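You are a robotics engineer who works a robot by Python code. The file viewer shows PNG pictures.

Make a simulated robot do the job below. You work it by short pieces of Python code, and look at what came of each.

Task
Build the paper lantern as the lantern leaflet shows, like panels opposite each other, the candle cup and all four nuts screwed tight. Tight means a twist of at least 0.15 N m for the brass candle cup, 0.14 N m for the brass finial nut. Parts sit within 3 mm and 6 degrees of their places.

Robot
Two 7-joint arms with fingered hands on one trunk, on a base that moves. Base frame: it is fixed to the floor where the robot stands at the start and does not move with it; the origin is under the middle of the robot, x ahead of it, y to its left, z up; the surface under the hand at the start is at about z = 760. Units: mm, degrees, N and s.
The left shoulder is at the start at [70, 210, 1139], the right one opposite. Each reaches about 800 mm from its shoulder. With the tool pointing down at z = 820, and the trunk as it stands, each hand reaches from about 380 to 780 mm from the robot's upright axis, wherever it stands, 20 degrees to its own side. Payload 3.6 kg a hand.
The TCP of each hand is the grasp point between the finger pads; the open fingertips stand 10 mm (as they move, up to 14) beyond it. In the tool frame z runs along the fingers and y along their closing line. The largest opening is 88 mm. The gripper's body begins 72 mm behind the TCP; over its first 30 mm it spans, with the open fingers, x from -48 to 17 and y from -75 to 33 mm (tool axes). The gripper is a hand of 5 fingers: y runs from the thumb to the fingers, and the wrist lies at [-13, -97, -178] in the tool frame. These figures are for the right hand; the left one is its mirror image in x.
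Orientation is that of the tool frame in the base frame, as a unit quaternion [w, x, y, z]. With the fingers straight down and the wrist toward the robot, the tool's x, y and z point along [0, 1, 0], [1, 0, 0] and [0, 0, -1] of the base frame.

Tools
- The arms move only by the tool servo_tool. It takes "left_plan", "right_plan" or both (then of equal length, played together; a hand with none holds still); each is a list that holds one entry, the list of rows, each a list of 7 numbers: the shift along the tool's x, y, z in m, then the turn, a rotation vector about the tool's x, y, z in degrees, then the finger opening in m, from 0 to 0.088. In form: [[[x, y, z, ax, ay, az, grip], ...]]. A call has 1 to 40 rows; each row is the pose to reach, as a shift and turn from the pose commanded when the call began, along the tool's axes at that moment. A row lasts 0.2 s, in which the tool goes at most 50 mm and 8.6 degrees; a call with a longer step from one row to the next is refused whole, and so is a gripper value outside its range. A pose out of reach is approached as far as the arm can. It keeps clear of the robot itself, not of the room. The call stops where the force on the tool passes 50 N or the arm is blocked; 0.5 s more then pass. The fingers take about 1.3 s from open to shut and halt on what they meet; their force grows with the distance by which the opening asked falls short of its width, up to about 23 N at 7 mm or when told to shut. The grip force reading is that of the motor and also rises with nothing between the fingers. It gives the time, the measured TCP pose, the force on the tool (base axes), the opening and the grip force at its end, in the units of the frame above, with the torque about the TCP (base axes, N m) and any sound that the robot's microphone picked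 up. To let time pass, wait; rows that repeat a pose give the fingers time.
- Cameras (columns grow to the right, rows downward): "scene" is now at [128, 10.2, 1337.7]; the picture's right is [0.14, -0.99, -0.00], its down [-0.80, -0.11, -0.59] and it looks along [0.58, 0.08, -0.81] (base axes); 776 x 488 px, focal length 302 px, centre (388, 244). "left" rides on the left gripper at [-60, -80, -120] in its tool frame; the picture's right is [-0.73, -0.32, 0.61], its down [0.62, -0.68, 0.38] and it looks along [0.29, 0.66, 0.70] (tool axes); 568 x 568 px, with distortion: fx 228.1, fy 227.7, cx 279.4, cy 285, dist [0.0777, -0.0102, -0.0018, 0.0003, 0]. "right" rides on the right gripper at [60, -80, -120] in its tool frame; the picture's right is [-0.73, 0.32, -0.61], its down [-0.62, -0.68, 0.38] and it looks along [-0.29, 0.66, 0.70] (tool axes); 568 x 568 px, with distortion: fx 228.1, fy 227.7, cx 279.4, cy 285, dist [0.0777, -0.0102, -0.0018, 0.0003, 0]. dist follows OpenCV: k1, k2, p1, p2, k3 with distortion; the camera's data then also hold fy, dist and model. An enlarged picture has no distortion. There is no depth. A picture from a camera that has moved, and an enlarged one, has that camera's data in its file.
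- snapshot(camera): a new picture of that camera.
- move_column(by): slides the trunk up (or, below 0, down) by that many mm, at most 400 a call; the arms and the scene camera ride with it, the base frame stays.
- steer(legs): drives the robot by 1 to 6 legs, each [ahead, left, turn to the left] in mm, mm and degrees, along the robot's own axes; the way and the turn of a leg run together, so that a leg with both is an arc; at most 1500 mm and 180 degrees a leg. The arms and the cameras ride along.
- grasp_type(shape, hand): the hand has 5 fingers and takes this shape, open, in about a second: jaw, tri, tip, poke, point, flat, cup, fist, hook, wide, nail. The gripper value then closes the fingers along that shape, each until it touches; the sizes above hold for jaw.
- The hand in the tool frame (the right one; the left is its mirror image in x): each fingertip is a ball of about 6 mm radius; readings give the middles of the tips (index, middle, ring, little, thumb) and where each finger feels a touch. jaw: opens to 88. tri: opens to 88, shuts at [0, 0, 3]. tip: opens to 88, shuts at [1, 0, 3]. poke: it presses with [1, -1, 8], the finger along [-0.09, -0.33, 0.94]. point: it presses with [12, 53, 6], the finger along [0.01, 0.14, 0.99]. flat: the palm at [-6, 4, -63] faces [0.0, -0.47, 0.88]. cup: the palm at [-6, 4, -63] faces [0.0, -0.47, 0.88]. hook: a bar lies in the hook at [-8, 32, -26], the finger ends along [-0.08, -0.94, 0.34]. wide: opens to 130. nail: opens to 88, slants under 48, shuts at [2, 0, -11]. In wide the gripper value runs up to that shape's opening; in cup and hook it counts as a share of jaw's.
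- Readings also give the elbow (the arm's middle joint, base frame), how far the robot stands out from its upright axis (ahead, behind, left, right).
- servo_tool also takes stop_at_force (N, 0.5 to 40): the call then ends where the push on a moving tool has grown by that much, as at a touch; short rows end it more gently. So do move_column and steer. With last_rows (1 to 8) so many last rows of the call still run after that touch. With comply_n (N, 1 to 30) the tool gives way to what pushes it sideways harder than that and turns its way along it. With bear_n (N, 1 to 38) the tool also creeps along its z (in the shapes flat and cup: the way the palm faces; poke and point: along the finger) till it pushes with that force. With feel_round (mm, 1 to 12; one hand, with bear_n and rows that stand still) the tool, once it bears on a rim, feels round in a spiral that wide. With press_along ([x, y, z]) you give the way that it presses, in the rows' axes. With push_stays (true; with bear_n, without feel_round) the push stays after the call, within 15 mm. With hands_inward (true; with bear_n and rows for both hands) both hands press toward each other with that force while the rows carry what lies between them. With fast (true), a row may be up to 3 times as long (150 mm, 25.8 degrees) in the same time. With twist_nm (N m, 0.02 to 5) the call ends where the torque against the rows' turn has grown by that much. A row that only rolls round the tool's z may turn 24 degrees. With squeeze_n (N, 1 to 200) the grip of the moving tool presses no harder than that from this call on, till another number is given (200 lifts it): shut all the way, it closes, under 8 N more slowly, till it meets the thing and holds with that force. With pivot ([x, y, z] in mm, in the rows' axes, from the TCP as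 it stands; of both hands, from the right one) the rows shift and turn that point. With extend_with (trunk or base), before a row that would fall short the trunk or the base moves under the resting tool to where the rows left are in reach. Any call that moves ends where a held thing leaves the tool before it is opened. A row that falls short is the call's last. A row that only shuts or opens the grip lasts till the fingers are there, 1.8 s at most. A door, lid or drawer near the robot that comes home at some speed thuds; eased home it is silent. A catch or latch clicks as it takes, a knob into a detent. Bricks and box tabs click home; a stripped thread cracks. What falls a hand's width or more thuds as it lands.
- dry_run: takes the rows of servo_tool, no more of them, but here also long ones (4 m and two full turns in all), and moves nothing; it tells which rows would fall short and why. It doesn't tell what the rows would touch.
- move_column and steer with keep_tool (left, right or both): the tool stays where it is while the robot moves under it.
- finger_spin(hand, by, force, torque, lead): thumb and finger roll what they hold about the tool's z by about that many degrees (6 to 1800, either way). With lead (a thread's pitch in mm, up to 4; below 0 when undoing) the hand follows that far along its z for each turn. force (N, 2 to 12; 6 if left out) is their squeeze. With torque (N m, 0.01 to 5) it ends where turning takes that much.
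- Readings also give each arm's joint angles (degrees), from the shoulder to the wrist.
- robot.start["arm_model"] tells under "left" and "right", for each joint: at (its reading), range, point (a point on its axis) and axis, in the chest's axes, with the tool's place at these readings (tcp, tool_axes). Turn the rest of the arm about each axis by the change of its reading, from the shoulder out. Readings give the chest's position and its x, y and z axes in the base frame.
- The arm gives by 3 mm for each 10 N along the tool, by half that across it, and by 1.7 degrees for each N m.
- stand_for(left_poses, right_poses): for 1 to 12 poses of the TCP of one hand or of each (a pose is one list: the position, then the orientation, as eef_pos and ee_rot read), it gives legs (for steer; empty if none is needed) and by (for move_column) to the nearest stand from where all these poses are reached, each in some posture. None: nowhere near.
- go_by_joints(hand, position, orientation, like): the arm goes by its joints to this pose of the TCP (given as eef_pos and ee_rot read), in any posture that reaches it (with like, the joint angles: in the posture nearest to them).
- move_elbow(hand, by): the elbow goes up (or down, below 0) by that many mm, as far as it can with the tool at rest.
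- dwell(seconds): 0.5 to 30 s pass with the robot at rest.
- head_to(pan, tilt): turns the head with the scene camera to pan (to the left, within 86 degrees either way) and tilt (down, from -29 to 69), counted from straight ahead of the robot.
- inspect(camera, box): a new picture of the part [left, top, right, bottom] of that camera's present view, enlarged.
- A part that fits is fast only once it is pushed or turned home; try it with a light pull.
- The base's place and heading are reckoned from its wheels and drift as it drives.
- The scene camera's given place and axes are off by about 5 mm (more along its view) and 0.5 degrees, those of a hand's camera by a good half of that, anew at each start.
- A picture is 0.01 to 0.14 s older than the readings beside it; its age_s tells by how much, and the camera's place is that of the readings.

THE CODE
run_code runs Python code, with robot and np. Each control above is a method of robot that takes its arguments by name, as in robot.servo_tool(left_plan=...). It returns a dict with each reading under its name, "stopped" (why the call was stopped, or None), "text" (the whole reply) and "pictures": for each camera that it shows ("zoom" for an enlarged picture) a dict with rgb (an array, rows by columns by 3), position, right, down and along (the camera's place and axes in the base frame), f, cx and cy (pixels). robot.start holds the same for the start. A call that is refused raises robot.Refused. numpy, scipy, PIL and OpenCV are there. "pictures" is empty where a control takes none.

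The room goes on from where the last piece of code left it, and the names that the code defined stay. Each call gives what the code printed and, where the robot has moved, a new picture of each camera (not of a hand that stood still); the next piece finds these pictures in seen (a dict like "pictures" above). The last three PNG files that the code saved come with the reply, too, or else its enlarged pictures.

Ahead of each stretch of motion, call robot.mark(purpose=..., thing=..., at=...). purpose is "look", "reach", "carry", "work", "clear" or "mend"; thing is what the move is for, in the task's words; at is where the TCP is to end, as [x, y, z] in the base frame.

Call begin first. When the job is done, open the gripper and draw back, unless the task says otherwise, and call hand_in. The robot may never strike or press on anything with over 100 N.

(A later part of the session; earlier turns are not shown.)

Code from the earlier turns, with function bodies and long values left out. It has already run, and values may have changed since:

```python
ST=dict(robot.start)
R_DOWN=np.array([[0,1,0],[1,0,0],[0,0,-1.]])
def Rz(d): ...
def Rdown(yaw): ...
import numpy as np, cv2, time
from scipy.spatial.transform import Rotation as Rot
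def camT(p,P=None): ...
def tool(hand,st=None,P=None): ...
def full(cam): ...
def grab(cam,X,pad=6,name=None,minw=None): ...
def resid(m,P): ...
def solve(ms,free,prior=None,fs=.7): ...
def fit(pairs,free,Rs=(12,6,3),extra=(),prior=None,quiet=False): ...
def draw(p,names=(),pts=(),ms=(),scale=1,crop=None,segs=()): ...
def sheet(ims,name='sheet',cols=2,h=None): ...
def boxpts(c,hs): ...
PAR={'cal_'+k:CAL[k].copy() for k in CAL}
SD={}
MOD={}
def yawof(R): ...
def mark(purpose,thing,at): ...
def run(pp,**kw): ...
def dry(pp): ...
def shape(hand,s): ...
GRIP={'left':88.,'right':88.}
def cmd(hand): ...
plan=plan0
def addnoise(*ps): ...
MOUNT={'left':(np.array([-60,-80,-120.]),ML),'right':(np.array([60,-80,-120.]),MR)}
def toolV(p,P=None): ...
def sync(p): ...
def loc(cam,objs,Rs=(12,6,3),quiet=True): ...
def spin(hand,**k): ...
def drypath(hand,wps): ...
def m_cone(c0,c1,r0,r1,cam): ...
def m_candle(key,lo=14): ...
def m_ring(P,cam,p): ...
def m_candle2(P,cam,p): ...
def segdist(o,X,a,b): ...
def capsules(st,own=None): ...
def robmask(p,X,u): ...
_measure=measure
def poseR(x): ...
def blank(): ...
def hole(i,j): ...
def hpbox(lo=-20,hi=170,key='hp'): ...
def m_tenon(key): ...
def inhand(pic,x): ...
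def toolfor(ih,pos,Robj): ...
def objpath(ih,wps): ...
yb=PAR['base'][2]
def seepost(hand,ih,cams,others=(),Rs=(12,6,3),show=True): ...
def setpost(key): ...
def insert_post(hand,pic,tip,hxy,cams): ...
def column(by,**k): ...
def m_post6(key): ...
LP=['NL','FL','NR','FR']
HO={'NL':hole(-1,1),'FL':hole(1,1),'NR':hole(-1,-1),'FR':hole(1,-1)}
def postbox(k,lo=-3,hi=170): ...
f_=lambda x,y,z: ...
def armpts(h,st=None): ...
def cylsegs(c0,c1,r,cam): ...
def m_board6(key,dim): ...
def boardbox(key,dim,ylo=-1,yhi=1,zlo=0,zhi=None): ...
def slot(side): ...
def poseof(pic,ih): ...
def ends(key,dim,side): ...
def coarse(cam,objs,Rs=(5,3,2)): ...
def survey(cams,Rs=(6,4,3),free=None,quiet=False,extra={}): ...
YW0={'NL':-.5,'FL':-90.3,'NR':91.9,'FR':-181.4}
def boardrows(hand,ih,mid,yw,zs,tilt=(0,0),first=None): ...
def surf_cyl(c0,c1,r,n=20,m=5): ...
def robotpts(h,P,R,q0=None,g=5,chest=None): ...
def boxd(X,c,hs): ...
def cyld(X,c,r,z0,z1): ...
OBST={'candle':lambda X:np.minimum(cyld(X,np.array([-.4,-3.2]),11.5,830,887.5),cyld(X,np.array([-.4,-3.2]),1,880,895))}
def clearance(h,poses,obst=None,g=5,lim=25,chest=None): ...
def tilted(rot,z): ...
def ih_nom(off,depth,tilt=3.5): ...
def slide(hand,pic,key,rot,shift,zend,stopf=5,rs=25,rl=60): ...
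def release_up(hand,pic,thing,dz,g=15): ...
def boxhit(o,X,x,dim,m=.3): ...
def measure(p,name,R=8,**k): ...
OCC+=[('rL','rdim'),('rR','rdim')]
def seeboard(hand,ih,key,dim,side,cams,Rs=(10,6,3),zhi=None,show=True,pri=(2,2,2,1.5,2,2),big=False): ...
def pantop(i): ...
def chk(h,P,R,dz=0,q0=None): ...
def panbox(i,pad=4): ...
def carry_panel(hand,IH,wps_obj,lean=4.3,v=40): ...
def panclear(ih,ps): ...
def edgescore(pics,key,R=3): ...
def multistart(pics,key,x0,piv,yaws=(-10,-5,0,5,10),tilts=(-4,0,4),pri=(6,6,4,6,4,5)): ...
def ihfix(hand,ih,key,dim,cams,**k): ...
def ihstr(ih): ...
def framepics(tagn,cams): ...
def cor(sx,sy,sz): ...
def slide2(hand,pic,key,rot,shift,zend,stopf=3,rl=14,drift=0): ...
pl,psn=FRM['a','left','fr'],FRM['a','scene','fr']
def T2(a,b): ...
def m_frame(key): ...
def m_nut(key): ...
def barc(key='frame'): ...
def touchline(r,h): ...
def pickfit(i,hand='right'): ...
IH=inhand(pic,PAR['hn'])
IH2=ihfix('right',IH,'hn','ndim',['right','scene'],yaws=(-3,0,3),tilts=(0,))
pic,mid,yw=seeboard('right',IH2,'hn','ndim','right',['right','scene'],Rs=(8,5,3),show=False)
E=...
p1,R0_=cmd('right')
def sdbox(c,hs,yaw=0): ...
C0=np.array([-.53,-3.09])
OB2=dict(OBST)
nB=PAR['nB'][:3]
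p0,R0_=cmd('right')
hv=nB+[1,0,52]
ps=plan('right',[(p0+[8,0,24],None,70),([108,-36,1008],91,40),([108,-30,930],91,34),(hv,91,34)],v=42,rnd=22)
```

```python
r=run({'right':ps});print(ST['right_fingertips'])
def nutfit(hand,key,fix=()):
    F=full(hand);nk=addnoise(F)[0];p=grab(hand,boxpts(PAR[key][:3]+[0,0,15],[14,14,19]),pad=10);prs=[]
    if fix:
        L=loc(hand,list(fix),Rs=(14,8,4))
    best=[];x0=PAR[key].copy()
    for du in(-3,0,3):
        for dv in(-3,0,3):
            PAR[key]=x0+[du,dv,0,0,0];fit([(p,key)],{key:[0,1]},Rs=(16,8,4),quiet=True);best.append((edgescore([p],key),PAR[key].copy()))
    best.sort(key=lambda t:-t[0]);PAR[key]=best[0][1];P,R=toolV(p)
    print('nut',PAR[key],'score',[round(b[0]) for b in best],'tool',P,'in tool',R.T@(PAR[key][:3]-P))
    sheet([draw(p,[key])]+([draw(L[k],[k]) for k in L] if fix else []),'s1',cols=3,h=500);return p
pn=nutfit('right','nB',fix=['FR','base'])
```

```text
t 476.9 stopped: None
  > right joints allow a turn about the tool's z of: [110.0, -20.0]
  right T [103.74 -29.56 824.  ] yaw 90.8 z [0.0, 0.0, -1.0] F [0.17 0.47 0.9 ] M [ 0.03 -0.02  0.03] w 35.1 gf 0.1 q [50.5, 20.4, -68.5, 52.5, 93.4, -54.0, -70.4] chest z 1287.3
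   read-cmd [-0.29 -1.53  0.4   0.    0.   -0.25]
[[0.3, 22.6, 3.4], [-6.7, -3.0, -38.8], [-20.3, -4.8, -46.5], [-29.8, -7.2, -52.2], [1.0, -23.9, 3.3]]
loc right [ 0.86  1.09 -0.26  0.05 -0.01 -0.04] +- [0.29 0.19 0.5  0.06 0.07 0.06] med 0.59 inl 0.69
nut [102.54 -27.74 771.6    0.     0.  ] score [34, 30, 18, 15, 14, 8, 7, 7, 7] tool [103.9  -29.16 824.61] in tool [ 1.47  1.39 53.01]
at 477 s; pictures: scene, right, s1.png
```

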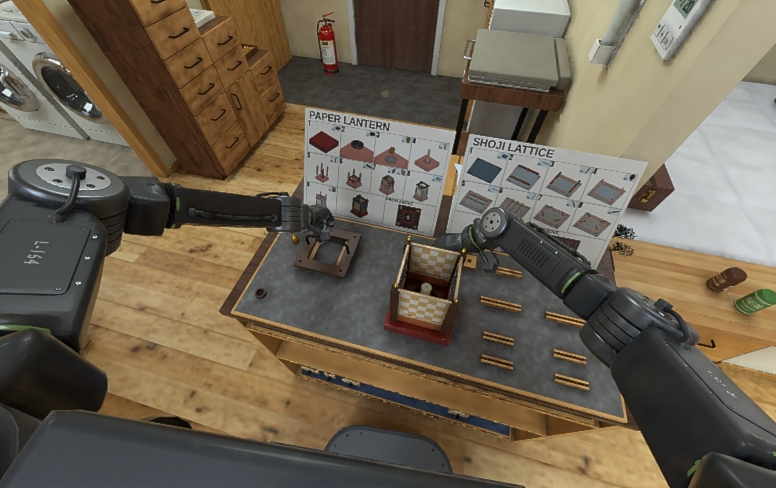

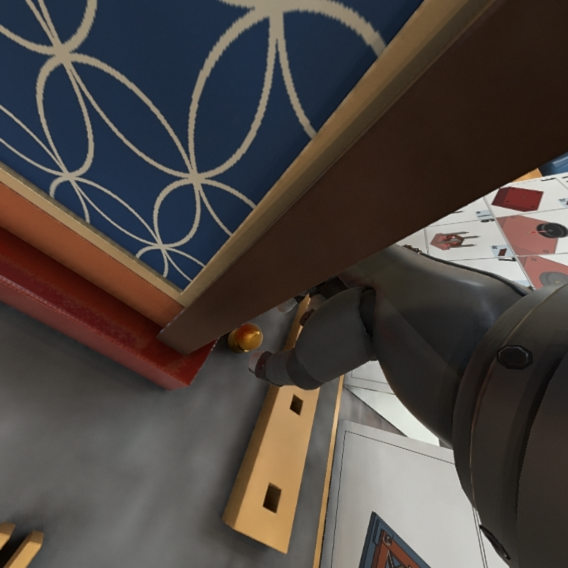

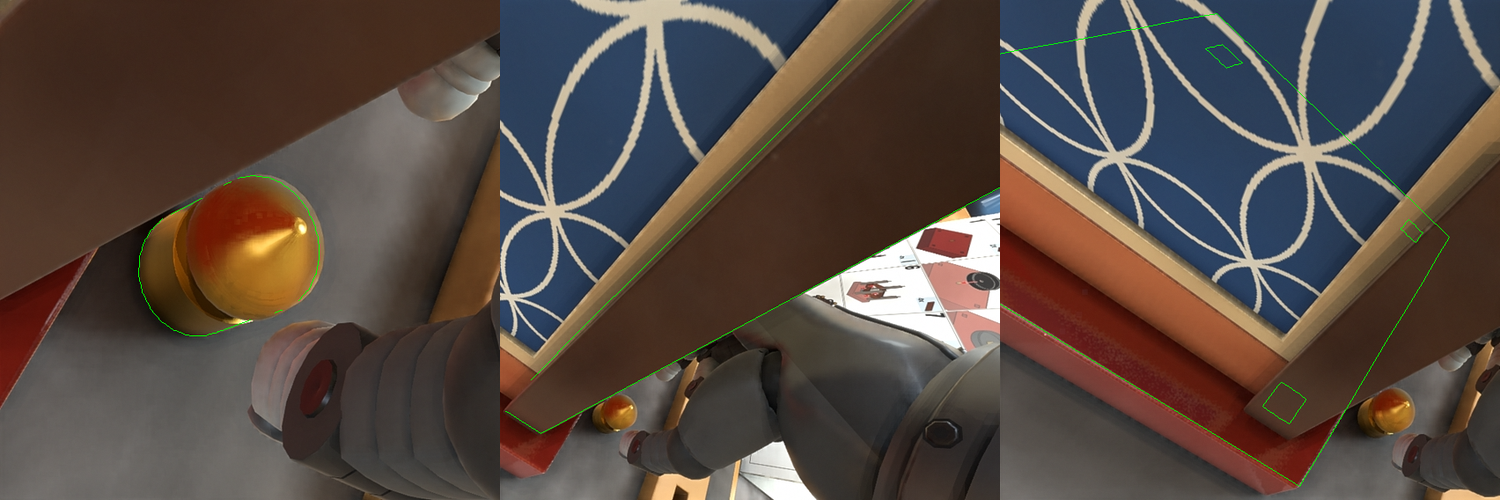

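```python
def nutgrip(hand,key,pn,sq=8,zc=17.):
    sync(pn);P,R=cmd(hand);sx=1 if hand=='right' else -1;yw_=yawof(R);Rg=Rdown(yw_)
    g=PAR[key][:3]-Rg@np.array([.6*sx,-.4,zc]);h=P[2]-g[2];G=GRIP[hand]
    ps=[(g+[0,0,h*f],Rg,G) for f in(.7,.3,.06,0,0)]+[(g,Rg,0)]*3
    r=run({hand:ps},squeeze_n=sq);print(ST[hand+'_fingertips']);return r
r=nutgrip('right','nB',pn)
PAR['hu']=PAR['nB'].copy();MOD['hu']=m_nut('hu')
pn=nutfit('right','nB',fix=['FR','base'])
```

```text
visual-cmd [-0.14 -1.13  1.01] [ 0.06 -0.14 -0.17]
t 480.9 stopped: None
  > left_mean force: [-0.03, 0.06, 0.02]
  > right_mean force: [0.15, -0.08, 0.07]
  > right_touch: [[2.0, 11.1, 3.4], -, -, -, [1.5, -8.8, 1.6]]
  > right joints allow a turn about the tool's z of: [30.0, -10.0]
  right T [103.31 -27.49 788.4 ] yaw 90.8 z [0.002, -0.0, -1.0] F [-0.19  0.07  0.1 ] M [0.03 0.02 0.  ] w 14.5 gf 8.4 q [48.9, 14.3, -66.4, 40.0, 95.1, -53.1, -79.8] chest z 1287.3
   read-cmd [ 0.17 -0.17 -0.2  -0.02 -0.11 -0.08]
[[1.1, 12.8, 3.3], [-7.2, -2.8, -49.1], [-20.8, -3.0, -53.6], [-30.1, -4.3, -59.4], [0.2, -12.9, 2.6]]
loc right [ 0.28  0.41 -0.27 -0.02  0.01  0.01] +- [0.24 0.27 0.53 0.08 0.08 0.07] med 1.06 inl 0.50
nut [102.46 -27.53 771.6    0.     0.  ] score [14, 14, 13, 11, 11, 9, 5, 2, 1] tool [104.64 -26.89 788.08] in tool [ 2.22 -0.65 16.48]
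at 481 s; pictures: scene, right, s1.png
```

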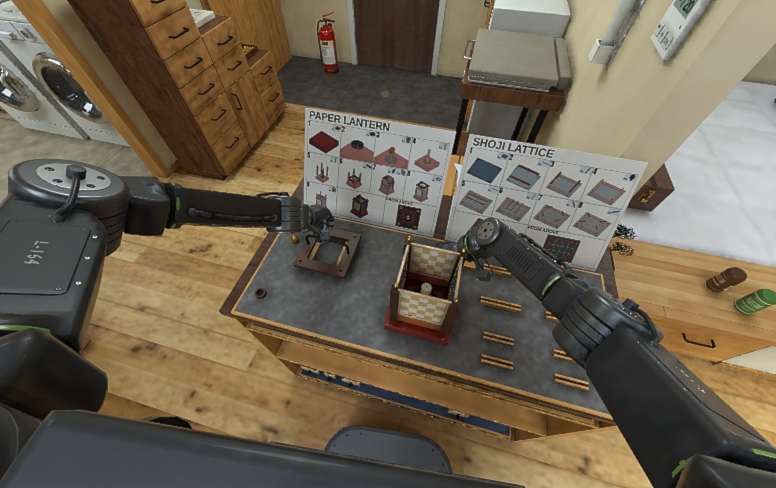

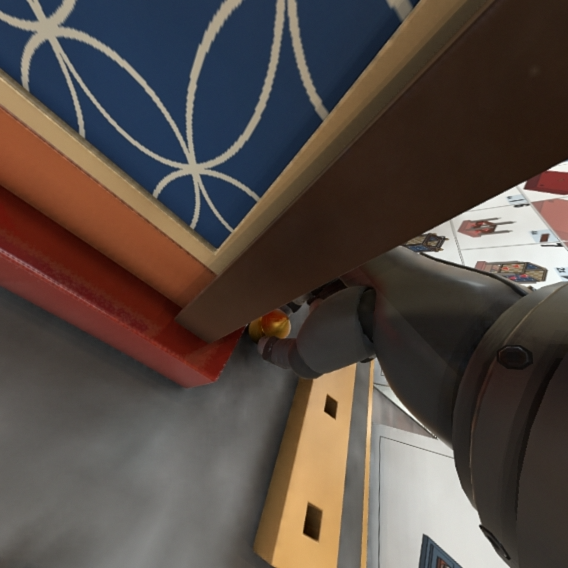

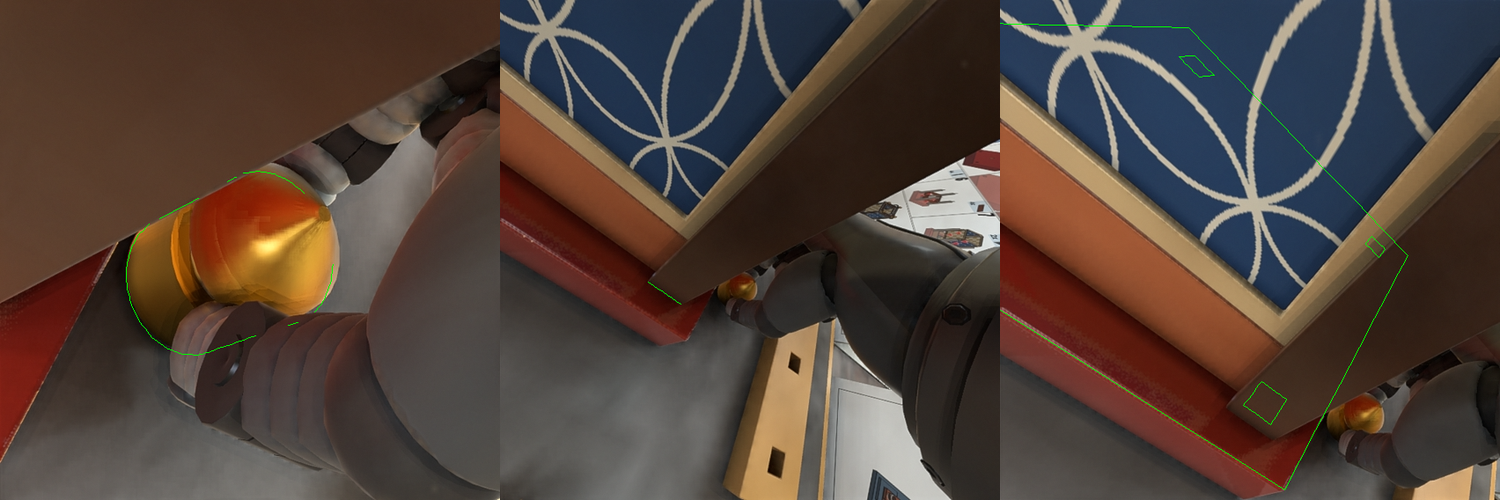

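```python
def simview(hand,P,R,X):
    t,M=MOUNT[hand];c=(np.array(X,float)-(P+R@t))@(R@M);x=c[:,:2]/c[:,2:];r2=(x**2).sum(1,keepdims=True);return (x*(1+.0777*r2-.0102*r2*r2)*228+[279,285]).round()
studs=np.array([np.r_[HO[k][:2],979] for k in LP]);print(LP)
for P,y in[([70,-215,905],91),([70,-235,915],91),([90,-215,905],100),([60,-200,930],88)]:
    print(P,y,simview('right',np.array(P,float),Rdown(y),studs).tolist(),chk('right',P,Rdown(y))[0])
```

```text
['NL', 'FL', 'NR', 'FR']
[70, -215, 905] 91 [[318.0, 21.0], [385.0, 122.0], [280.0, 16.0], [379.0, 155.0]] 20
[70, -235, 915] 91 [[316.0, 34.0], [378.0, 126.0], [281.0, 34.0], [370.0, 157.0]] 20
[90, -215, 905] 100 [[337.0, 45.0], [396.0, 138.0], [295.0, 25.0], [382.0, 158.0]] 20
[60, -200, 930] 88 [[293.0, 49.0], [363.0, 143.0], [251.0, 63.0], [353.0, 186.0]] 20
at 481 s; pictures: none, as the robot has not moved
```

```python
def framebox(key,pad=3):
    x=PAR[key];return x[:3]+boxpts([0,0,28],[73+pad,73+pad,32])@poseR(x).T
FL_=grab('left',PAR['frame'][:3]+boxpts([0,0,8],[75,75,8]),pad=4);FH_=grab('left',barc()+boxpts([0,-20,-15],[8,45,25]),pad=4)
Ls=loc('scene',['base']+LP,Rs=(10,6,3));FS_=grab('scene',framebox('frame'),pad=4);nk=addnoise(FL_,FS_)
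fit([(FL_,'frame'),(FH_,'frame')],[nk[0]],Rs=(14,8,4),prior={nk[0]:(np.zeros(6),[2,2,2,.15,.15,.15])})
prs=[(FL_,'frame'),(FH_,'frame'),(FS_,'frame'),(pl,'frame'),(psn,'frame')]+[(p,k) for k,p in Ls.items()]
fr={k:None for k in nk};fr['frame']=[0,1,2,3];fr['fdim']=None
fit(prs,fr,Rs=(6,4,3),prior=dict({k:(np.zeros(6),[2,2,2,.15,.15,.15]) for k in nk},frame=(PAR['frame'].copy(),[2,2,1,1,1,1])))
P,R=toolV(FL_);print(P,cmd('left')[0],barc(),R.T@(barc()-P))
sheet([draw(p,['frame']) for p in(FL_,FH_,FS_)],'s1',cols=3,h=520)
```

```text
loc scene [ 0.7   0.41  1.38  0.05 -0.11 -0.24] +- [0.37 0.42 0.31 0.04 0.03 0.03] med 0.50 inl 0.80
fit med 0.18 px
  n_left_136 [ 0.6  -0.52  1.91 -0.07 -0.12 -0.11] +- [0.34 0.27 0.14 0.07 0.09 0.07]
fit med 0.13 px
  n_left_136 [ 0.51 -0.23  2.08 -0.04 -0.1  -0.12] +- [0.44 0.38 0.27 0.09 0.11 0.08]
  n_scene_136 [ 1.    2.46  2.3   0.23 -0.12 -0.22] +- [0.42 0.55 0.28 0.04 0.03 0.03]
  frame [ 93.45 283.89 784.61   0.38  -0.02   0.01] +- [0.11 0.16 0.32 0.06 0.   0.  ]
  fdim [73.13 11.33 45.26 58.22  3.56 59.18 44.49  3.72] +- [0.08 0.3  0.07 0.1  0.09 0.14 0.24 0.04]
[ 95.67 285.13 859.48] [ 93.41 283.75 862.78] [ 93.46 283.9  840.43] [-1.22 -2.2  19.05]
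at 481 s; pictures: s1.png
```

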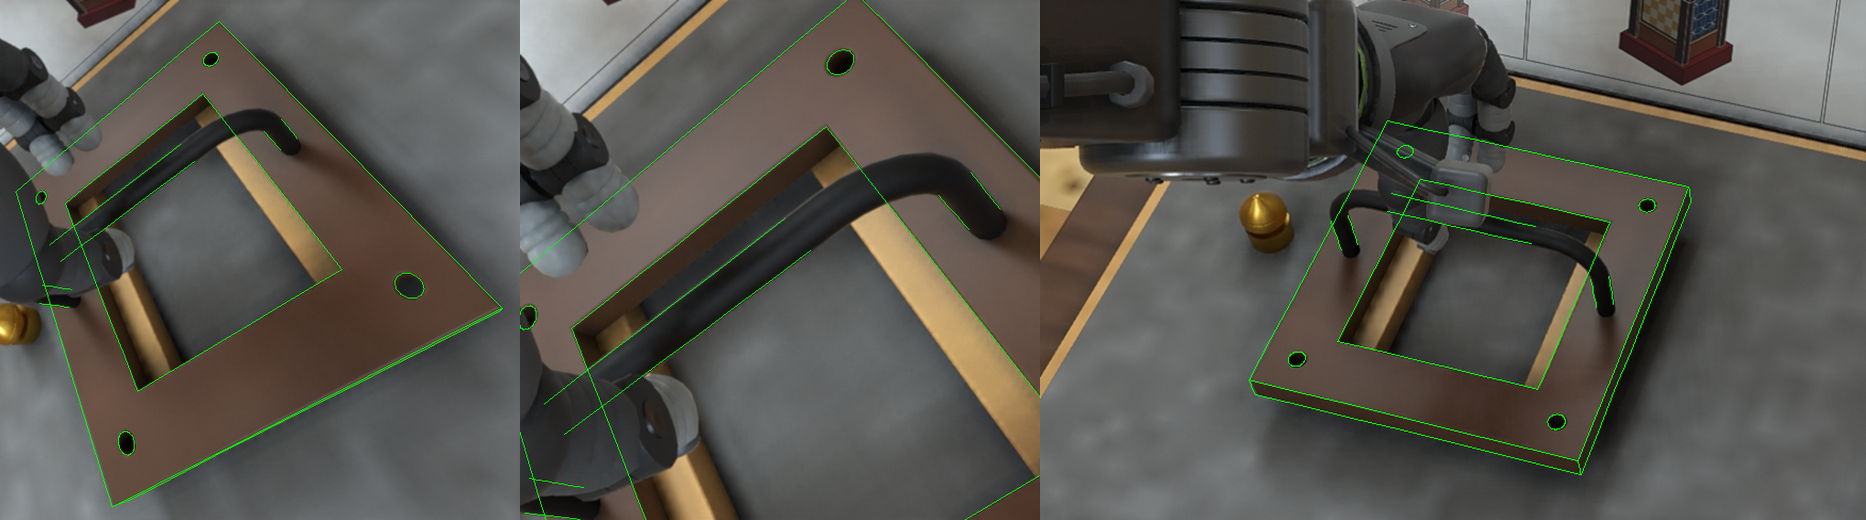

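```python
sync(FL_);b=barc();Rg=Rdown(.4);g=np.r_[b[0]+.6,b[1],839.6]
p0,R0_=cmd('right');GRIP['right']=0
pr_=[(p0+[0,0,4],R0_,0),(p0+[0,0,14],R0_,0)];pr_+=plan('right',[(p0+[2,-8,45],None,0),([98,-150,890],91,0),([65,-240,950],90,0)],start=(pr_[-1][0],R0_),v=40,rnd=20)
clearance('right',[(p,R) for p,R,g_ in pr_],obst=OB2,g=20)
pl_=[(g+[0,0,13],Rg,26),(g+[0,0,3],Rg,22),(g,Rg,22),(g,Rg,22)];pl_+=[(g,Rg,22)]*(len(pr_)-len(pl_))
print(len(pr_));rr=dry({'right':pr_,'left':pl_})
mark('reach','top frame',g)
r=run({'right':pr_,'left':pl_})
FL_=grab('left',PAR['frame'][:3]+boxpts([0,0,8],[75,75,8]),pad=4);FH_=grab('left',barc()+boxpts([0,-20,-15],[8,45,25]),pad=4);nk=addnoise(FL_)
PAR[nk[0]]=PAR['n_left_136'].copy()
fit([(FL_,'frame'),(FH_,'frame')],[nk[0]],Rs=(14,8,4),prior={nk[0]:(np.zeros(6),[2,2,2,.15,.15,.15])});P,R=toolV(FL_);print(P,R.T@(barc()-P))
sheet([draw(p,['frame']) for p in(FL_,FH_)]+[draw(grab('right',boxpts(tool('right')[0],[14,14,20]),pad=10))],'s1',cols=3,h=520)
```

```text
visual-cmd [ 2.25  1.38 -3.3 ] [-0.04  0.   -0.26]
ik [ 48.  59. -59.  85. 105. -66. -71.] 0.2 {'fingers-base': 10, 'thumb-table': 14, 'fingers-table': 14, 'fingers-FR': 14, 'flange-FR': 15, 'block-FR': 16, 'palm-FR': 17, 'thumb-base': 17, 'flange-body': 22, 'fingers-body': 22, 'palm-body': 23, 'thumb-FR': 25, 'block-body': 25}
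11
dry: every row is in reach
left fingertips at the last pose, as now bent (base frame): [[469.0, 292.0, 837.0], [464.0, 307.0, 837.0], [434.0, 311.0, 888.0], [430.0, 320.0, 893.0], [426.0, 285.0, 838.0]]
right fingertips at the last pose, as now bent (base frame): [[590.0, -194.0, 947.0], [603.0, -207.0, 999.0], [617.0, -204.0, 1004.0], [626.0, -202.0, 1009.0], [600.0, -219.0, 948.0]]
t 484.3 stopped: None
  > right_touch: [[1.6, 11.0, 1.8], -, -, -, [1.1, -8.5, 1.6]]
  > left joints allow a turn about the tool's z of: [80.0, -110.0]
  > right joints allow a turn about the tool's z of: [110.0, -70.0]
  right T [  63.38 -240.29  949.8 ] yaw 90.3 z [0.003, 0.004, -1.0] F [ 0.2   0.57 -1.3 ] M [-0.02 -0.   -0.02] w 14.2 gf 8.0 q [49.1, 60.0, -61.3, 86.2, 106.5, -65.1, -71.1] chest z 1285.3
  left T [ 91.7  282.31 842.2 ] yaw 0.1 z [-0.006, 0.001, -1.0] F [-0.07 -0.5   0.1 ] M [0.04 0.01 0.02] w 20.9 gf 0.0 q [76.1, 40.5, -120.5, 79.8, 34.2, -27.9, 78.2] chest z 1285.3
   read-cmd [-1.62 -0.29 -0.2   0.21 -0.15  0.28]
   read-cmd [-2.36 -1.6   2.6   0.05  0.32 -0.3 ]
fit med 0.13 px
  n_left_137 [ 1.04  0.36  1.26  0.03 -0.18 -0.15] +- [0.33 0.23 0.14 0.07 0.09 0.07]
[ 93.8  283.2  839.93] [ 0.71 -0.34 -0.5 ]
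at 484 s; pictures: scene, right, left, s1.png
```

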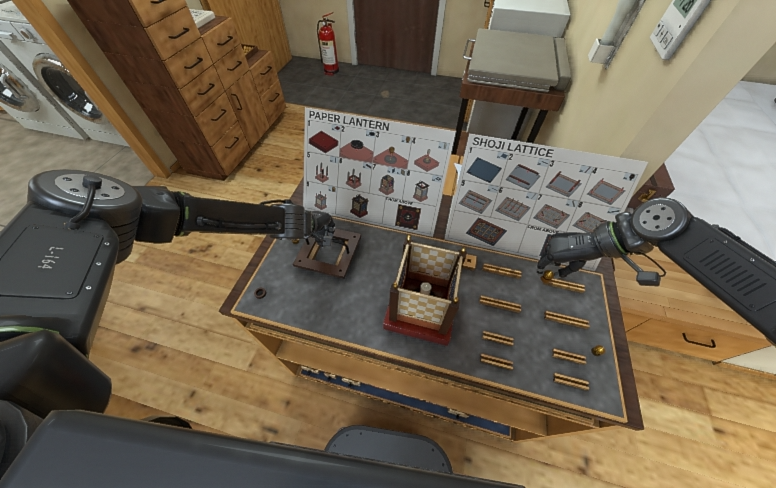

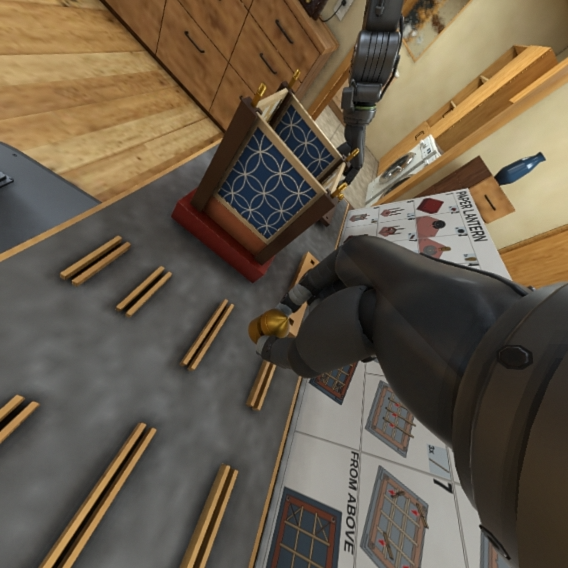

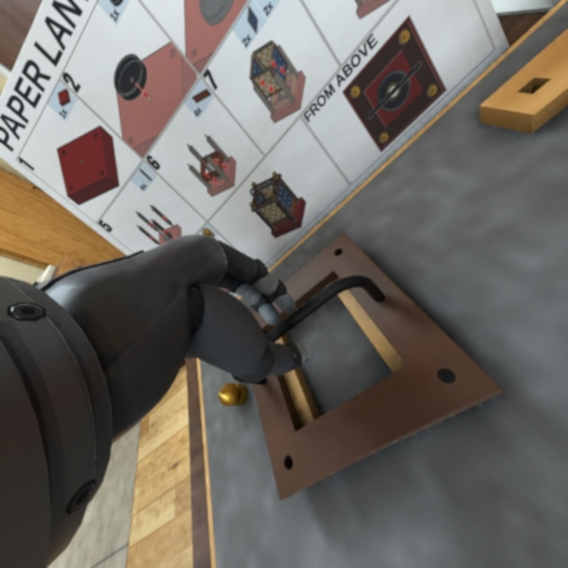

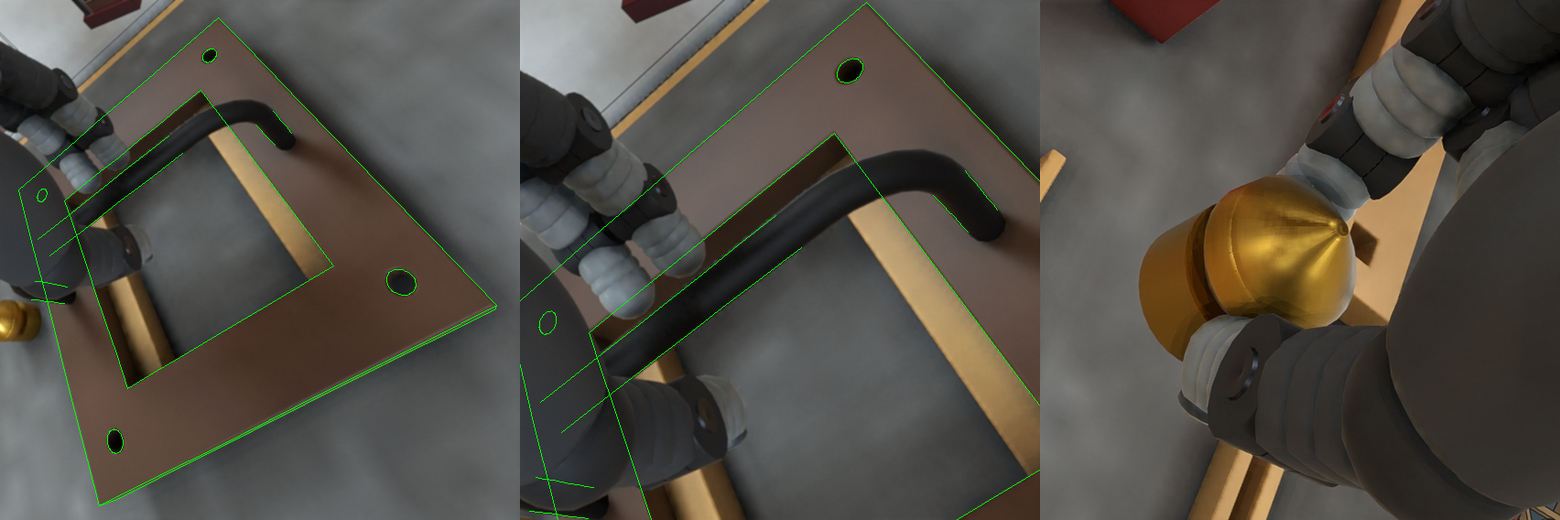

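```python
p0,R0_=cmd('left')
r=run({'left':[(p0,R0_,0)]*4},squeeze_n=200);print(ST['left_fingertips'])
IHF=inhand(FL_,PAR['frame']);print(IHF[0])
mark('carry','top frame',[-.5,-3,1014])
r=run({'left':[(p0+[0,0,z],R0_,0) for z in(3,9,18,28)]});print(ST['left_fingertips'])
PAR['hf']=PAR['frame'].copy();MOD['hf']=m_frame('hf')
def fr_ih(ih):
    M=R_DOWN@ih[1];yw=np.degrees(np.arctan2(M[1,0],M[0,0]));tl=np.degrees(Rot.from_matrix(M@Rz(yw).T).as_rotvec());bar=ih[0]+ih[1][:,2]*(PAR['fdim'][1]+PAR['fdim'][6])
    return 'pos %s bar %s yaw %.2f tilt %s'%(ih[0].round(2),bar.round(2),yw,tl[:2].round(2))
def frame_inhand(ih,cams=('left',),yaws=(-6,-3,0,3,6),tilts=(-4,0,4)):
    F=full('left');x0=poseof(F,ih);PAR['hf']=x0.copy();Hs=[grab(c,x0[:3]+boxpts([0,0,8],[80,80,10])@poseR(x0).T,pad=8) for c in cams]
    P,R=toolV(F);x=multistart(Hs,'hf',x0,P,yaws=yaws,tilts=tilts);ih2=inhand(F,x);print(fr_ih(ih2));return ih2,Hs
k=addnoise(full('left'))[0];PAR[k]=PAR['n_left_137'].copy()
IHF,Hs=frame_inhand(IHF);sheet([draw(p,['hf']) for p in Hs],'s1',h=560)
```

```text
t 487.4 stopped: None
  > left_mean force: [-0.11, -0.13, 0.0]
  > left_touch: [[-6.2, 6.9, -11.1], [7.8, 10.2, -9.8], -, -, -]
  > right_mean force: [0.01, 0.14, -0.56]
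  > right_touch: [[2.3, 10.6, 2.5], -, -, -, [2.0, -9.3, 2.0]]
  > left joints allow a turn about the tool's z of: [80.0, -110.0]
  left T [ 91.98 282.21 842.4 ] yaw 0.1 z [-0.006, 0.001, -1.0] F [-0.33 -0.63  1.  ] M [-0.03 -0.01  0.01] w 0.0 gf 23.5 q [76.1, 40.5, -120.5, 79.8, 34.2, -27.9, 78.2] chest z 1285.3
   read-cmd [-2.08 -1.7   2.8   0.05  0.32 -0.3 ]
[[-6.1, 2.9, 2.7], [7.1, 1.5, 1.0], [21.0, -4.6, -54.6], [31.3, -4.7, -58.9], [0.5, 1.4, -1.7]]
[ 0.63 -0.28 55.32]
t 488.7 stopped: None
  > left_touch: [[-7.3, 6.4, -12.2], [8.6, 11.1, -11.5], -, -, -]
  > right_touch: [[1.7, 10.2, 1.9], -, -, -, [1.7, -9.6, 1.0]]
  > left joints allow a turn about the tool's z of: [20.0, -110.0]
  left T [ 92.57 281.79 870.  ] yaw 0.1 z [-0.006, 0.001, -1.0] F [ 0.71 -0.68 -1.9 ] M [-0.    0.02  0.01] w 0.0 gf 23.0 q [80.1, 42.8, -120.8, 84.8, 37.4, -30.5, 75.8] chest z 1285.3
   read-cmd [-1.49 -2.12  2.4   0.05  0.32 -0.3 ]
[[-7.5, 1.9, 1.3], [7.6, 1.0, 1.0], [21.0, -4.6, -54.6], [31.3, -4.7, -58.9], [-1.2, 0.6, -1.8]]
  37 [ 94.88 281.27 818.19  -9.25  -2.77  -6.27]
  31 [ 94.7  283.44 816.07  -1.93   1.48  -6.53]
  29 [ 87.32 281.76 812.93  -3.45  -1.78   9.65]
  28 [ 87.16 281.9  813.79  -3.1   -2.08   9.93]
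pos [ 0.47  2.42 49.55] bar [ 3.27 -3.72 -5.86] yaw -9.51 tilt [-2.87 -6.32]
at 489 s; pictures: scene, left, s1.png
```

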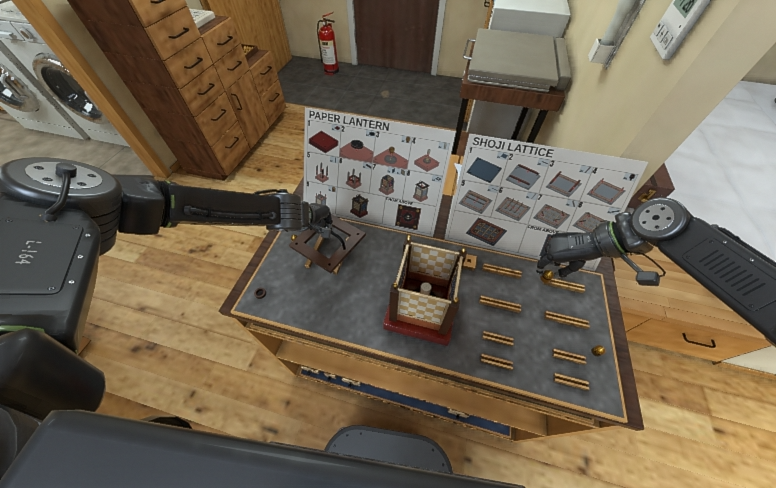

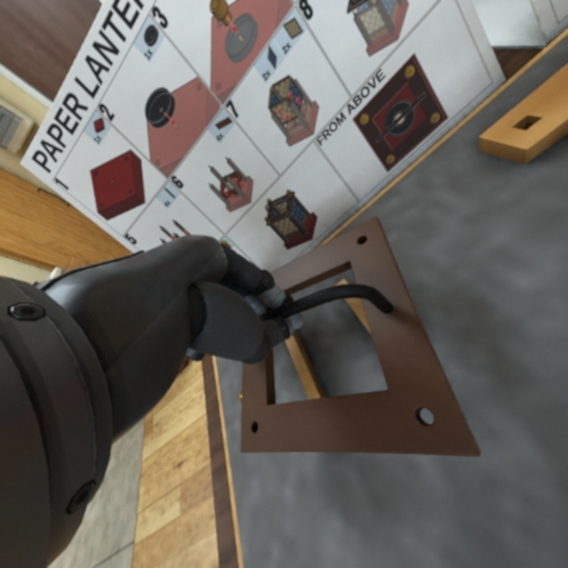

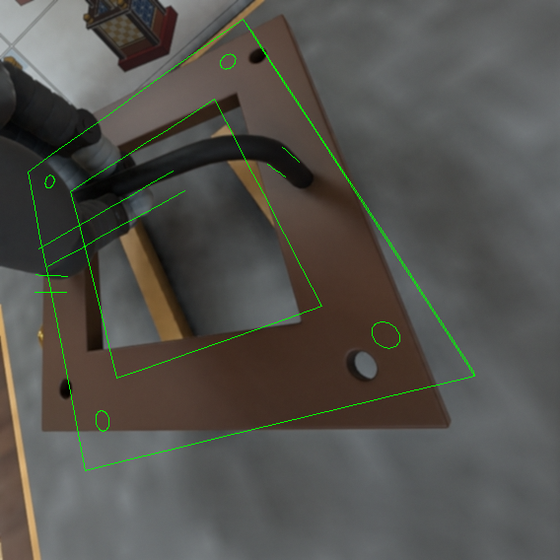

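```python
Ls=loc('scene',['base']+LP,Rs=(10,6,3))
FS_=grab('scene',PAR['frame'][:3]+boxpts([0,20,30],[100,120,40]),pad=4);FL_=Hs[0]
s_=568/560
def fpt(i,j,hole=True):
    return lambda P:(P['hf'][:3]+poseR(P['hf'])@np.array([i*P['fdim'][3 if hole else 0],j*P['fdim'][3 if hole else 0],P['fdim'][1]]))[None]
pts=[(fpt(1,-1),(257,55)),(fpt(-1,-1),(362,364)),(fpt(-1,1),(66,388)),(fpt(-1,-1,False),(447,426)),(fpt(-1,1,False),(43,430)),(fpt(1,-1,False),(277,16))]
PAR['hf']=np.array([93,283,824,-20,0,0.])
ex=[dict(p=FL_,pt=f,uv=np.array(uv)*s_,w=.5) for f,uv in pts];solve(ex,['hf'],fs=3.);print(PAR['hf'],[resid(m,PAR).round(1).tolist() for m in ex])
fit([(FL_,'hf')],['hf'],Rs=(8,5,3));fit([(FL_,'hf'),(FS_,'hf')],['hf'],Rs=(6,4,3))
IHF=inhand(FL_,PAR['hf']);print(fr_ih(IHF))
Zf=grab('left',boxpts(tool('left')[0]+[0,0,10],[14,20,18]),pad=10)
sheet([draw(FL_,['hf']),draw(FS_,['hf','n1','n2']),draw(Zf)],'s1',cols=3,h=540)
```

```text
loc scene [ 0.45  0.54  1.32  0.09 -0.08 -0.23] +- [0.37 0.44 0.33 0.04 0.03 0.03] med 0.40 inl 0.77
[ 97.35 279.19 824.31 -19.17  -1.17  -2.6 ] [[-0.6, 0.8], [-0.5, 0.2], [0.4, 0.3], [-0.1, -0.4], [-0.2, 0.5], [1.6, -1.1]]
fit med 0.11 px
  hf [ 96.78 278.43 825.19 -19.26  -1.53  -0.72] +- [0.1  0.1  0.22 0.09 0.23 0.22]
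fit med 0.35 px
  hf [ 96.72 278.56 826.18 -19.33  -2.63   0.02] +- [0.1  0.1  0.2  0.09 0.19 0.18]
pos [-2.24  4.23 41.55] bar [  0.39   4.2  -14.21] yaw -19.68 tilt [-2.7  -0.03]
at 489 s; pictures: s1.png
```

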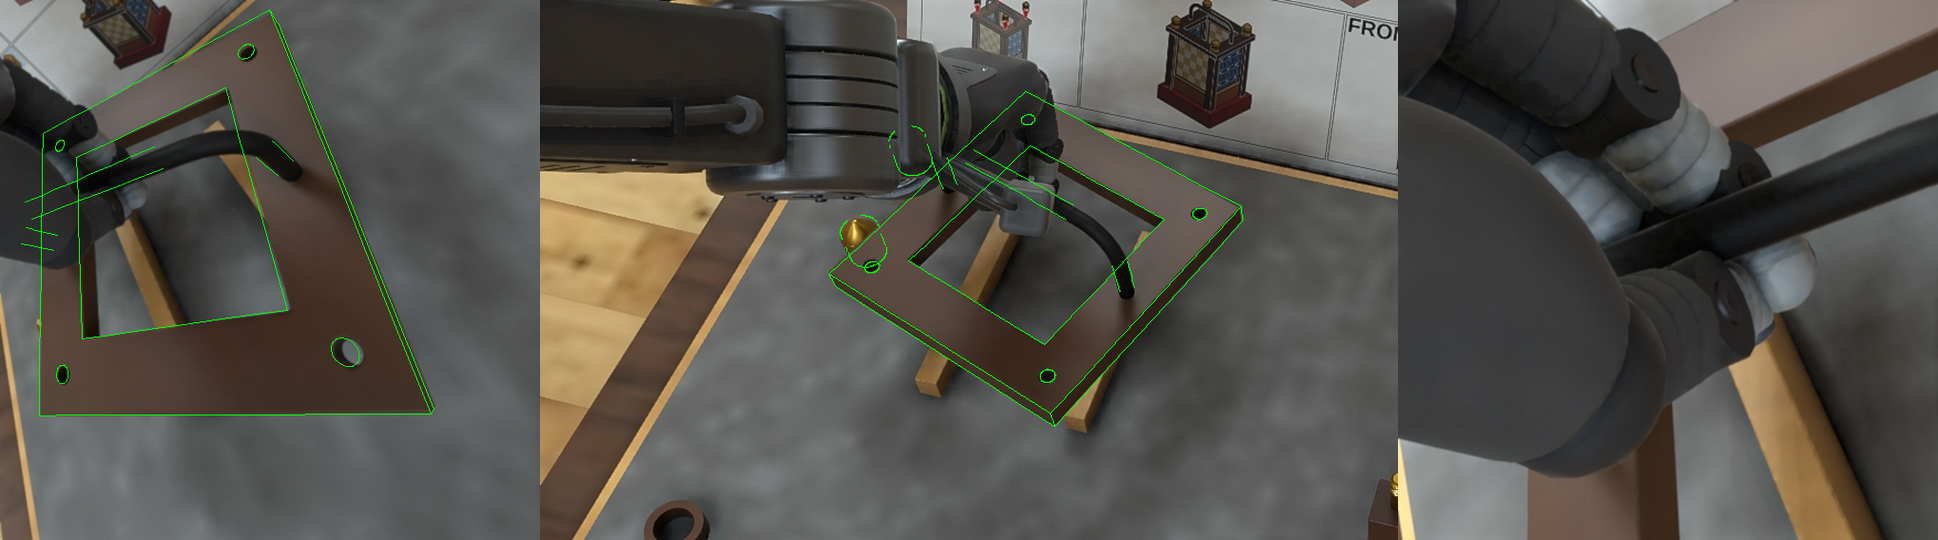

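```python
PAR['hf']=np.array([96.75,278.5,825.7,-19.3,-2.1,-.3]);IHF=inhand(FL_,PAR['hf']);sync(FL_)
wp=objpath(IHF,[([92,262,930],-12),([70,190,992],-5),([C0[0]+3,C0[1]+15,996],yb),(np.r_[C0,988],yb)])
ps=plan('left',wp,v=32,rnd=25)
def frameclear(ih,ps):
    best={}
    for p,R,g in ps:
        o=p+R@ih[0];Ro=R@ih[1];X=np.array([o+Ro@[x,y,0] for x in np.linspace(-73,73,25) for y in np.linspace(-73,73,25)])
        for k,fn in OB2.items():best[k]=min(best.get(k,1e9),fn(X).min())
    print('frame clear',{k:round(v) for k,v in best.items()})
frameclear(IHF,ps);print([(np.round(p).tolist(),round(yawof(R))) for p,R,g in ps]);rr=dry({'left':ps})
if 'every row' in rr['text']:
    r=run({'left':ps});print(ST['left_fingertips'])
```

```text
visual-cmd [-1.55 -3.18  0.14] [ 0.07  0.07 -0.02]
frame clear {'NL': 9, 'FL': 9, 'NR': 9, 'FR': 9, 'body': 29, 'base': 128, 'rack': 116, 'table': 61}
[([92.0, 279.0, 878.0], 1), ([91.0, 274.0, 905.0], 3), ([89.0, 268.0, 935.0], 5), ([87.0, 259.0, 963.0], 7), ([82.0, 243.0, 986.0], 9), ([76.0, 222.0, 1006.0], 12), ([68.0, 199.0, 1023.0], 14), ([59.0, 173.0, 1032.0], 15), ([49.0, 145.0, 1035.0], 16), ([38.0, 116.0, 1036.0], 17), ([27.0, 88.0, 1036.0], 18), ([17.0, 59.0, 1037.0], 19), ([6.0, 31.0, 1036.0], 19), ([-2.0, 5.0, 1032.0], 20), ([-5.0, -4.0, 1030.0], 20)]
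dry: every row is in reach
left fingertips at the last pose, as now bent (base frame): [[456.0, -13.0, 1030.0], [446.0, -1.0, 1031.0], [435.0, 5.0, 1088.0], [428.0, 12.0, 1092.0], [451.0, -8.0, 1033.0]]
t 492.4 stopped: None
  > left_touch: [[-9.2, 6.7, -15.7], [8.9, 10.9, -14.0], -, -, [-3.4, -0.1, -17.9]]
  > right_touch: [[0.6, 10.4, 3.0], -, -, -, [1.5, -8.5, 1.1]]
  > left joints allow a turn about the tool's z of: [80.0, -50.0]
  left T [  -6.13   -2.79 1032.1 ] yaw 19.8 z [-0.021, 0.035, -0.999] F [-0.42 -0.28 -1.7 ] M [-0.    0.02  0.03] w 0.0 gf 23.2 q [111.2, 0.2, -123.2, 109.8, 67.6, -73.6, 127.3] chest z 1287.7
   read-cmd [-1.59  1.01  1.99  0.1   0.15 -0.26]
[[-8.2, 0.0, 2.2], [8.4, -2.8, 0.4], [21.0, -4.6, -54.6], [31.3, -4.7, -58.9], [-1.7, 6.3, -1.6]]
at 492 s; pictures: scene, left
```

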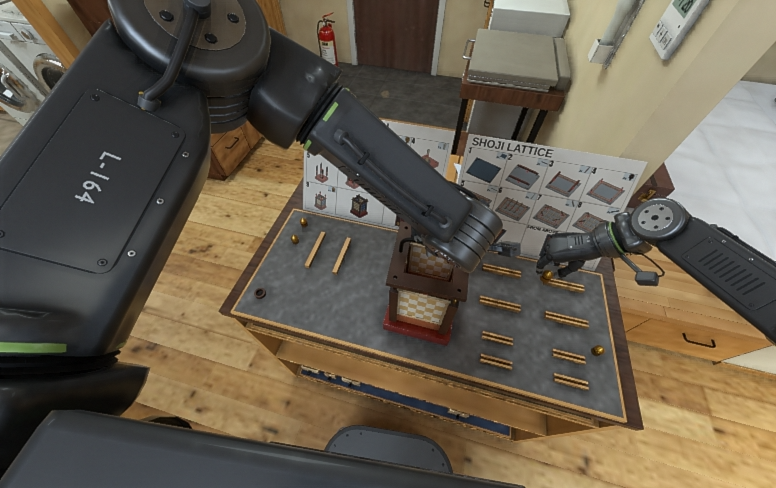

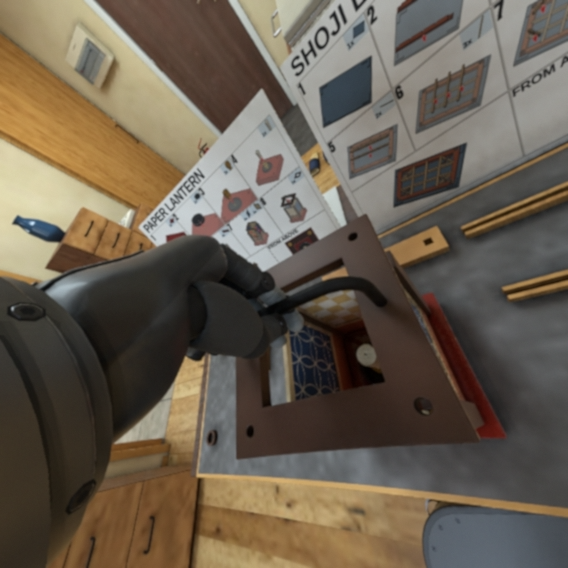

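```python
def framehit(o,X,x):
    R=poseR(x);t=PAR['fdim'][1];out=np.zeros(len(X),bool);a=(o-x[:3])@R;b=(X-x[:3])@R;d=b-a
    for z in(0,t/2,t):
        s=(z-a[2])/np.where(np.abs(d[:,2])<1e-9,1e-9,d[:,2]);q=a+d*s[:,None];m=np.abs(q[:,:2]).max(1)
        out|=(s>0)&(s<1)&((1-s)*np.linalg.norm(d,axis=1)>2)&(m<74.5)&(m>44)
    return out
FOCC=[]
_measure2=measure
def measure(p,name,R=8,**k):
    def mk(p_,X,u):
        ok=robmask(p_,X,u);o=camT(p_)[0]
        for key,dim in OCC:
            if key!=name: ok&=~boxhit(o,X,PAR[key],PAR[dim])
        if name=='base' or name in LP:
            for q in LP:
                if q!=name: ok&=~boxhit(o,X,PAR[q],[9,9,PAR['plen'][0]])
        for key in FOCC:
            if key!=name: ok&=~framehit(o,X,PAR[key])
        return ok
    return _measure(p,name,R,mask=mk,**k)
def studtop(k,h=169.8): return PAR[k][:3]+poseR(PAR[k])[:,2]*h
def holeat(key,k,z=0):
    x=PAR[key];i={'N':-1,'F':1}[k[0]];j={'L':1,'R':-1}[k[1]];return x[:3]+poseR(x)@np.array([i*PAR['fdim'][3],j*PAR['fdim'][3],z])
def seeframe(ih,yaws=(-6,-3,0,3,6),tilts=(-3,0,3),cams=('right','scene')):
    F=full('left');kl=addnoise(F)[0];x0=poseof(F,ih);PAR['hf']=x0.copy();FOCC[:]=['hf']
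    SV=survey(list(cams),free=[3,4,5],quiet=True)
    H=grab('left',x0[:3]+boxpts([0,0,8],[80,80,10])@poseR(x0).T,pad=8);P,R=toolV(F)
    multistart([H],'hf',x0,P+R@[0,4,-15],yaws=yaws,tilts=tilts);x1=PAR['hf'].copy()
    Fs=[grab(c,x1[:3]+boxpts([0,0,10],[78,78,22])@poseR(x1).T,pad=5) for c in cams]
    Es=[grab(c,boxpts(studtop(k),[16,16,20]),pad=3) for c,ks in(('right',('NR','FR','NL','FL')),('scene',('NL','NR'))) if c in cams for k in ks]
    prs=[(p,k[1]) for k,p in SV.items() if k[1]!='wide']+[(p,'hf') for p in [H]+Fs+Es]+[(p,q) for p in Es for q in LP]
    nk=addnoise(*[p for p,n in prs]);fr={k:None for k in nk};fr.update({k:[3,4,5] for k in LP});fr['hf']=None
    pr={k:(np.r_[HO[k]+[0,0,.2],YW0[k],0,0],[.35,.35,1,.5,.5,.5]) for k in LP};pr.update({k:(np.zeros(6),[1.5,1.5,1.5,.2,.2,.2]) for k in nk});pr['hf']=(x1,[4,4,4,3,3,3])
    ms=fit(prs,fr,Rs=(12,8,5,3),prior=pr,quiet=True)
    for c_ in('left',)+tuple(cams):
        for nm,sel in(('frame',lambda m:m['name']=='hf'),('fix',lambda m:m['name']!='hf')):
            L=[resid(m,PAR) for m in ms if m['p']['cam']==c_ and sel(m)]
            if L: rs=np.concatenate(L);print(' ',c_,nm,len(rs),'med %.2f'%np.median(np.abs(rs)),end=';')
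    print('\n noise',{k:PAR[k] for k in nk},'tilts',{k:PAR[k][4:].round(2).tolist() for k in LP});print(' hf',PAR['hf'],'+-',SD['hf'])
    for k in LP:print('  ',k,'stud',studtop(k),'stud-hole',studtop(k)-holeat('hf',k))
    sheet([draw(p,['hf']+LP,pts=[studtop(k)[None] for k in LP]) for p in Es],'s1',cols=4,h=400);sheet([draw(p,['hf']) for p in [H]+Fs],'s2',cols=3,h=500)
    ih2=inhand(H,PAR['hf']);print(fr_ih(ih2));return H,ih2
H,IHF2=seeframe(IHF)
```

```text
loc right [ 0.91  0.56  1.46  0.04 -0.07 -0.13] med 0.32 inl 0.89
loc scene [ 0.67 -0.28  0.31  0.01 -0.05 -0.05] med 0.34 inl 0.73
tilts {'NL': [-0.18, 0.2], 'FL': [0.32, -0.05], 'NR': [0.07, -0.16], 'FR': [0.05, 0.06]}
  245 [ -2.06   0.11 994.6    3.34   2.32  -0.18]
  245 [ -2.05   0.12 994.6    3.34   2.32  -0.18]
  245 [ -2.05   0.12 994.6    3.34   2.34  -0.19]
  245 [ -2.05   0.12 994.59   3.34   2.34  -0.2 ]
  left frame 325 med 0.15;  right frame 997 med 0.26;  right fix 718 med 0.31;  scene frame 466 med 0.11;  scene fix 584 med 0.41;
 noise {'n_right_140': array([ 1.73,  1.65,  1.97,  0.22, -0.2 , -0.17]), 'n_scene_140': array([ 0.61, -0.22,  0.84,  0.05, -0.06, -0.16]), 'n_left_140': array([-0.01, -2.14,  0.63,  0.  , -0.22, -0.25])} tilts {'NL': [-0.26, 0.1], 'FL': [0.17, -0.03], 'NR': [0.16, -0.01], 'FR': [-0.27, 0.24]}
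 hf [  0.31   0.15 995.26   3.67   2.63  -0.5 ] +- [0.2  0.23 0.11 0.06 0.08 0.07]
   NL stud [-58.77  55.43 979.2 ] stud-hole [  2.75   0.95 -18.01]
   FL stud [ 57.13  54.96 979.2 ] stud-hole [  2.46  -6.94 -19.37]
   NR stud [-58.32 -62.11 979.2 ] stud-hole [ -4.27  -0.52 -12.74]
   FR stud [ 58.73 -60.04 979.2 ] stud-hole [ -3.41  -5.86 -14.11]
pos [-0.81  5.8  37.5 ] bar [ -0.8    4.27 -18.3 ] yaw -16.41 tilt [-0.01 -1.57]
at 492 s; pictures: s1.png, s2.png
```

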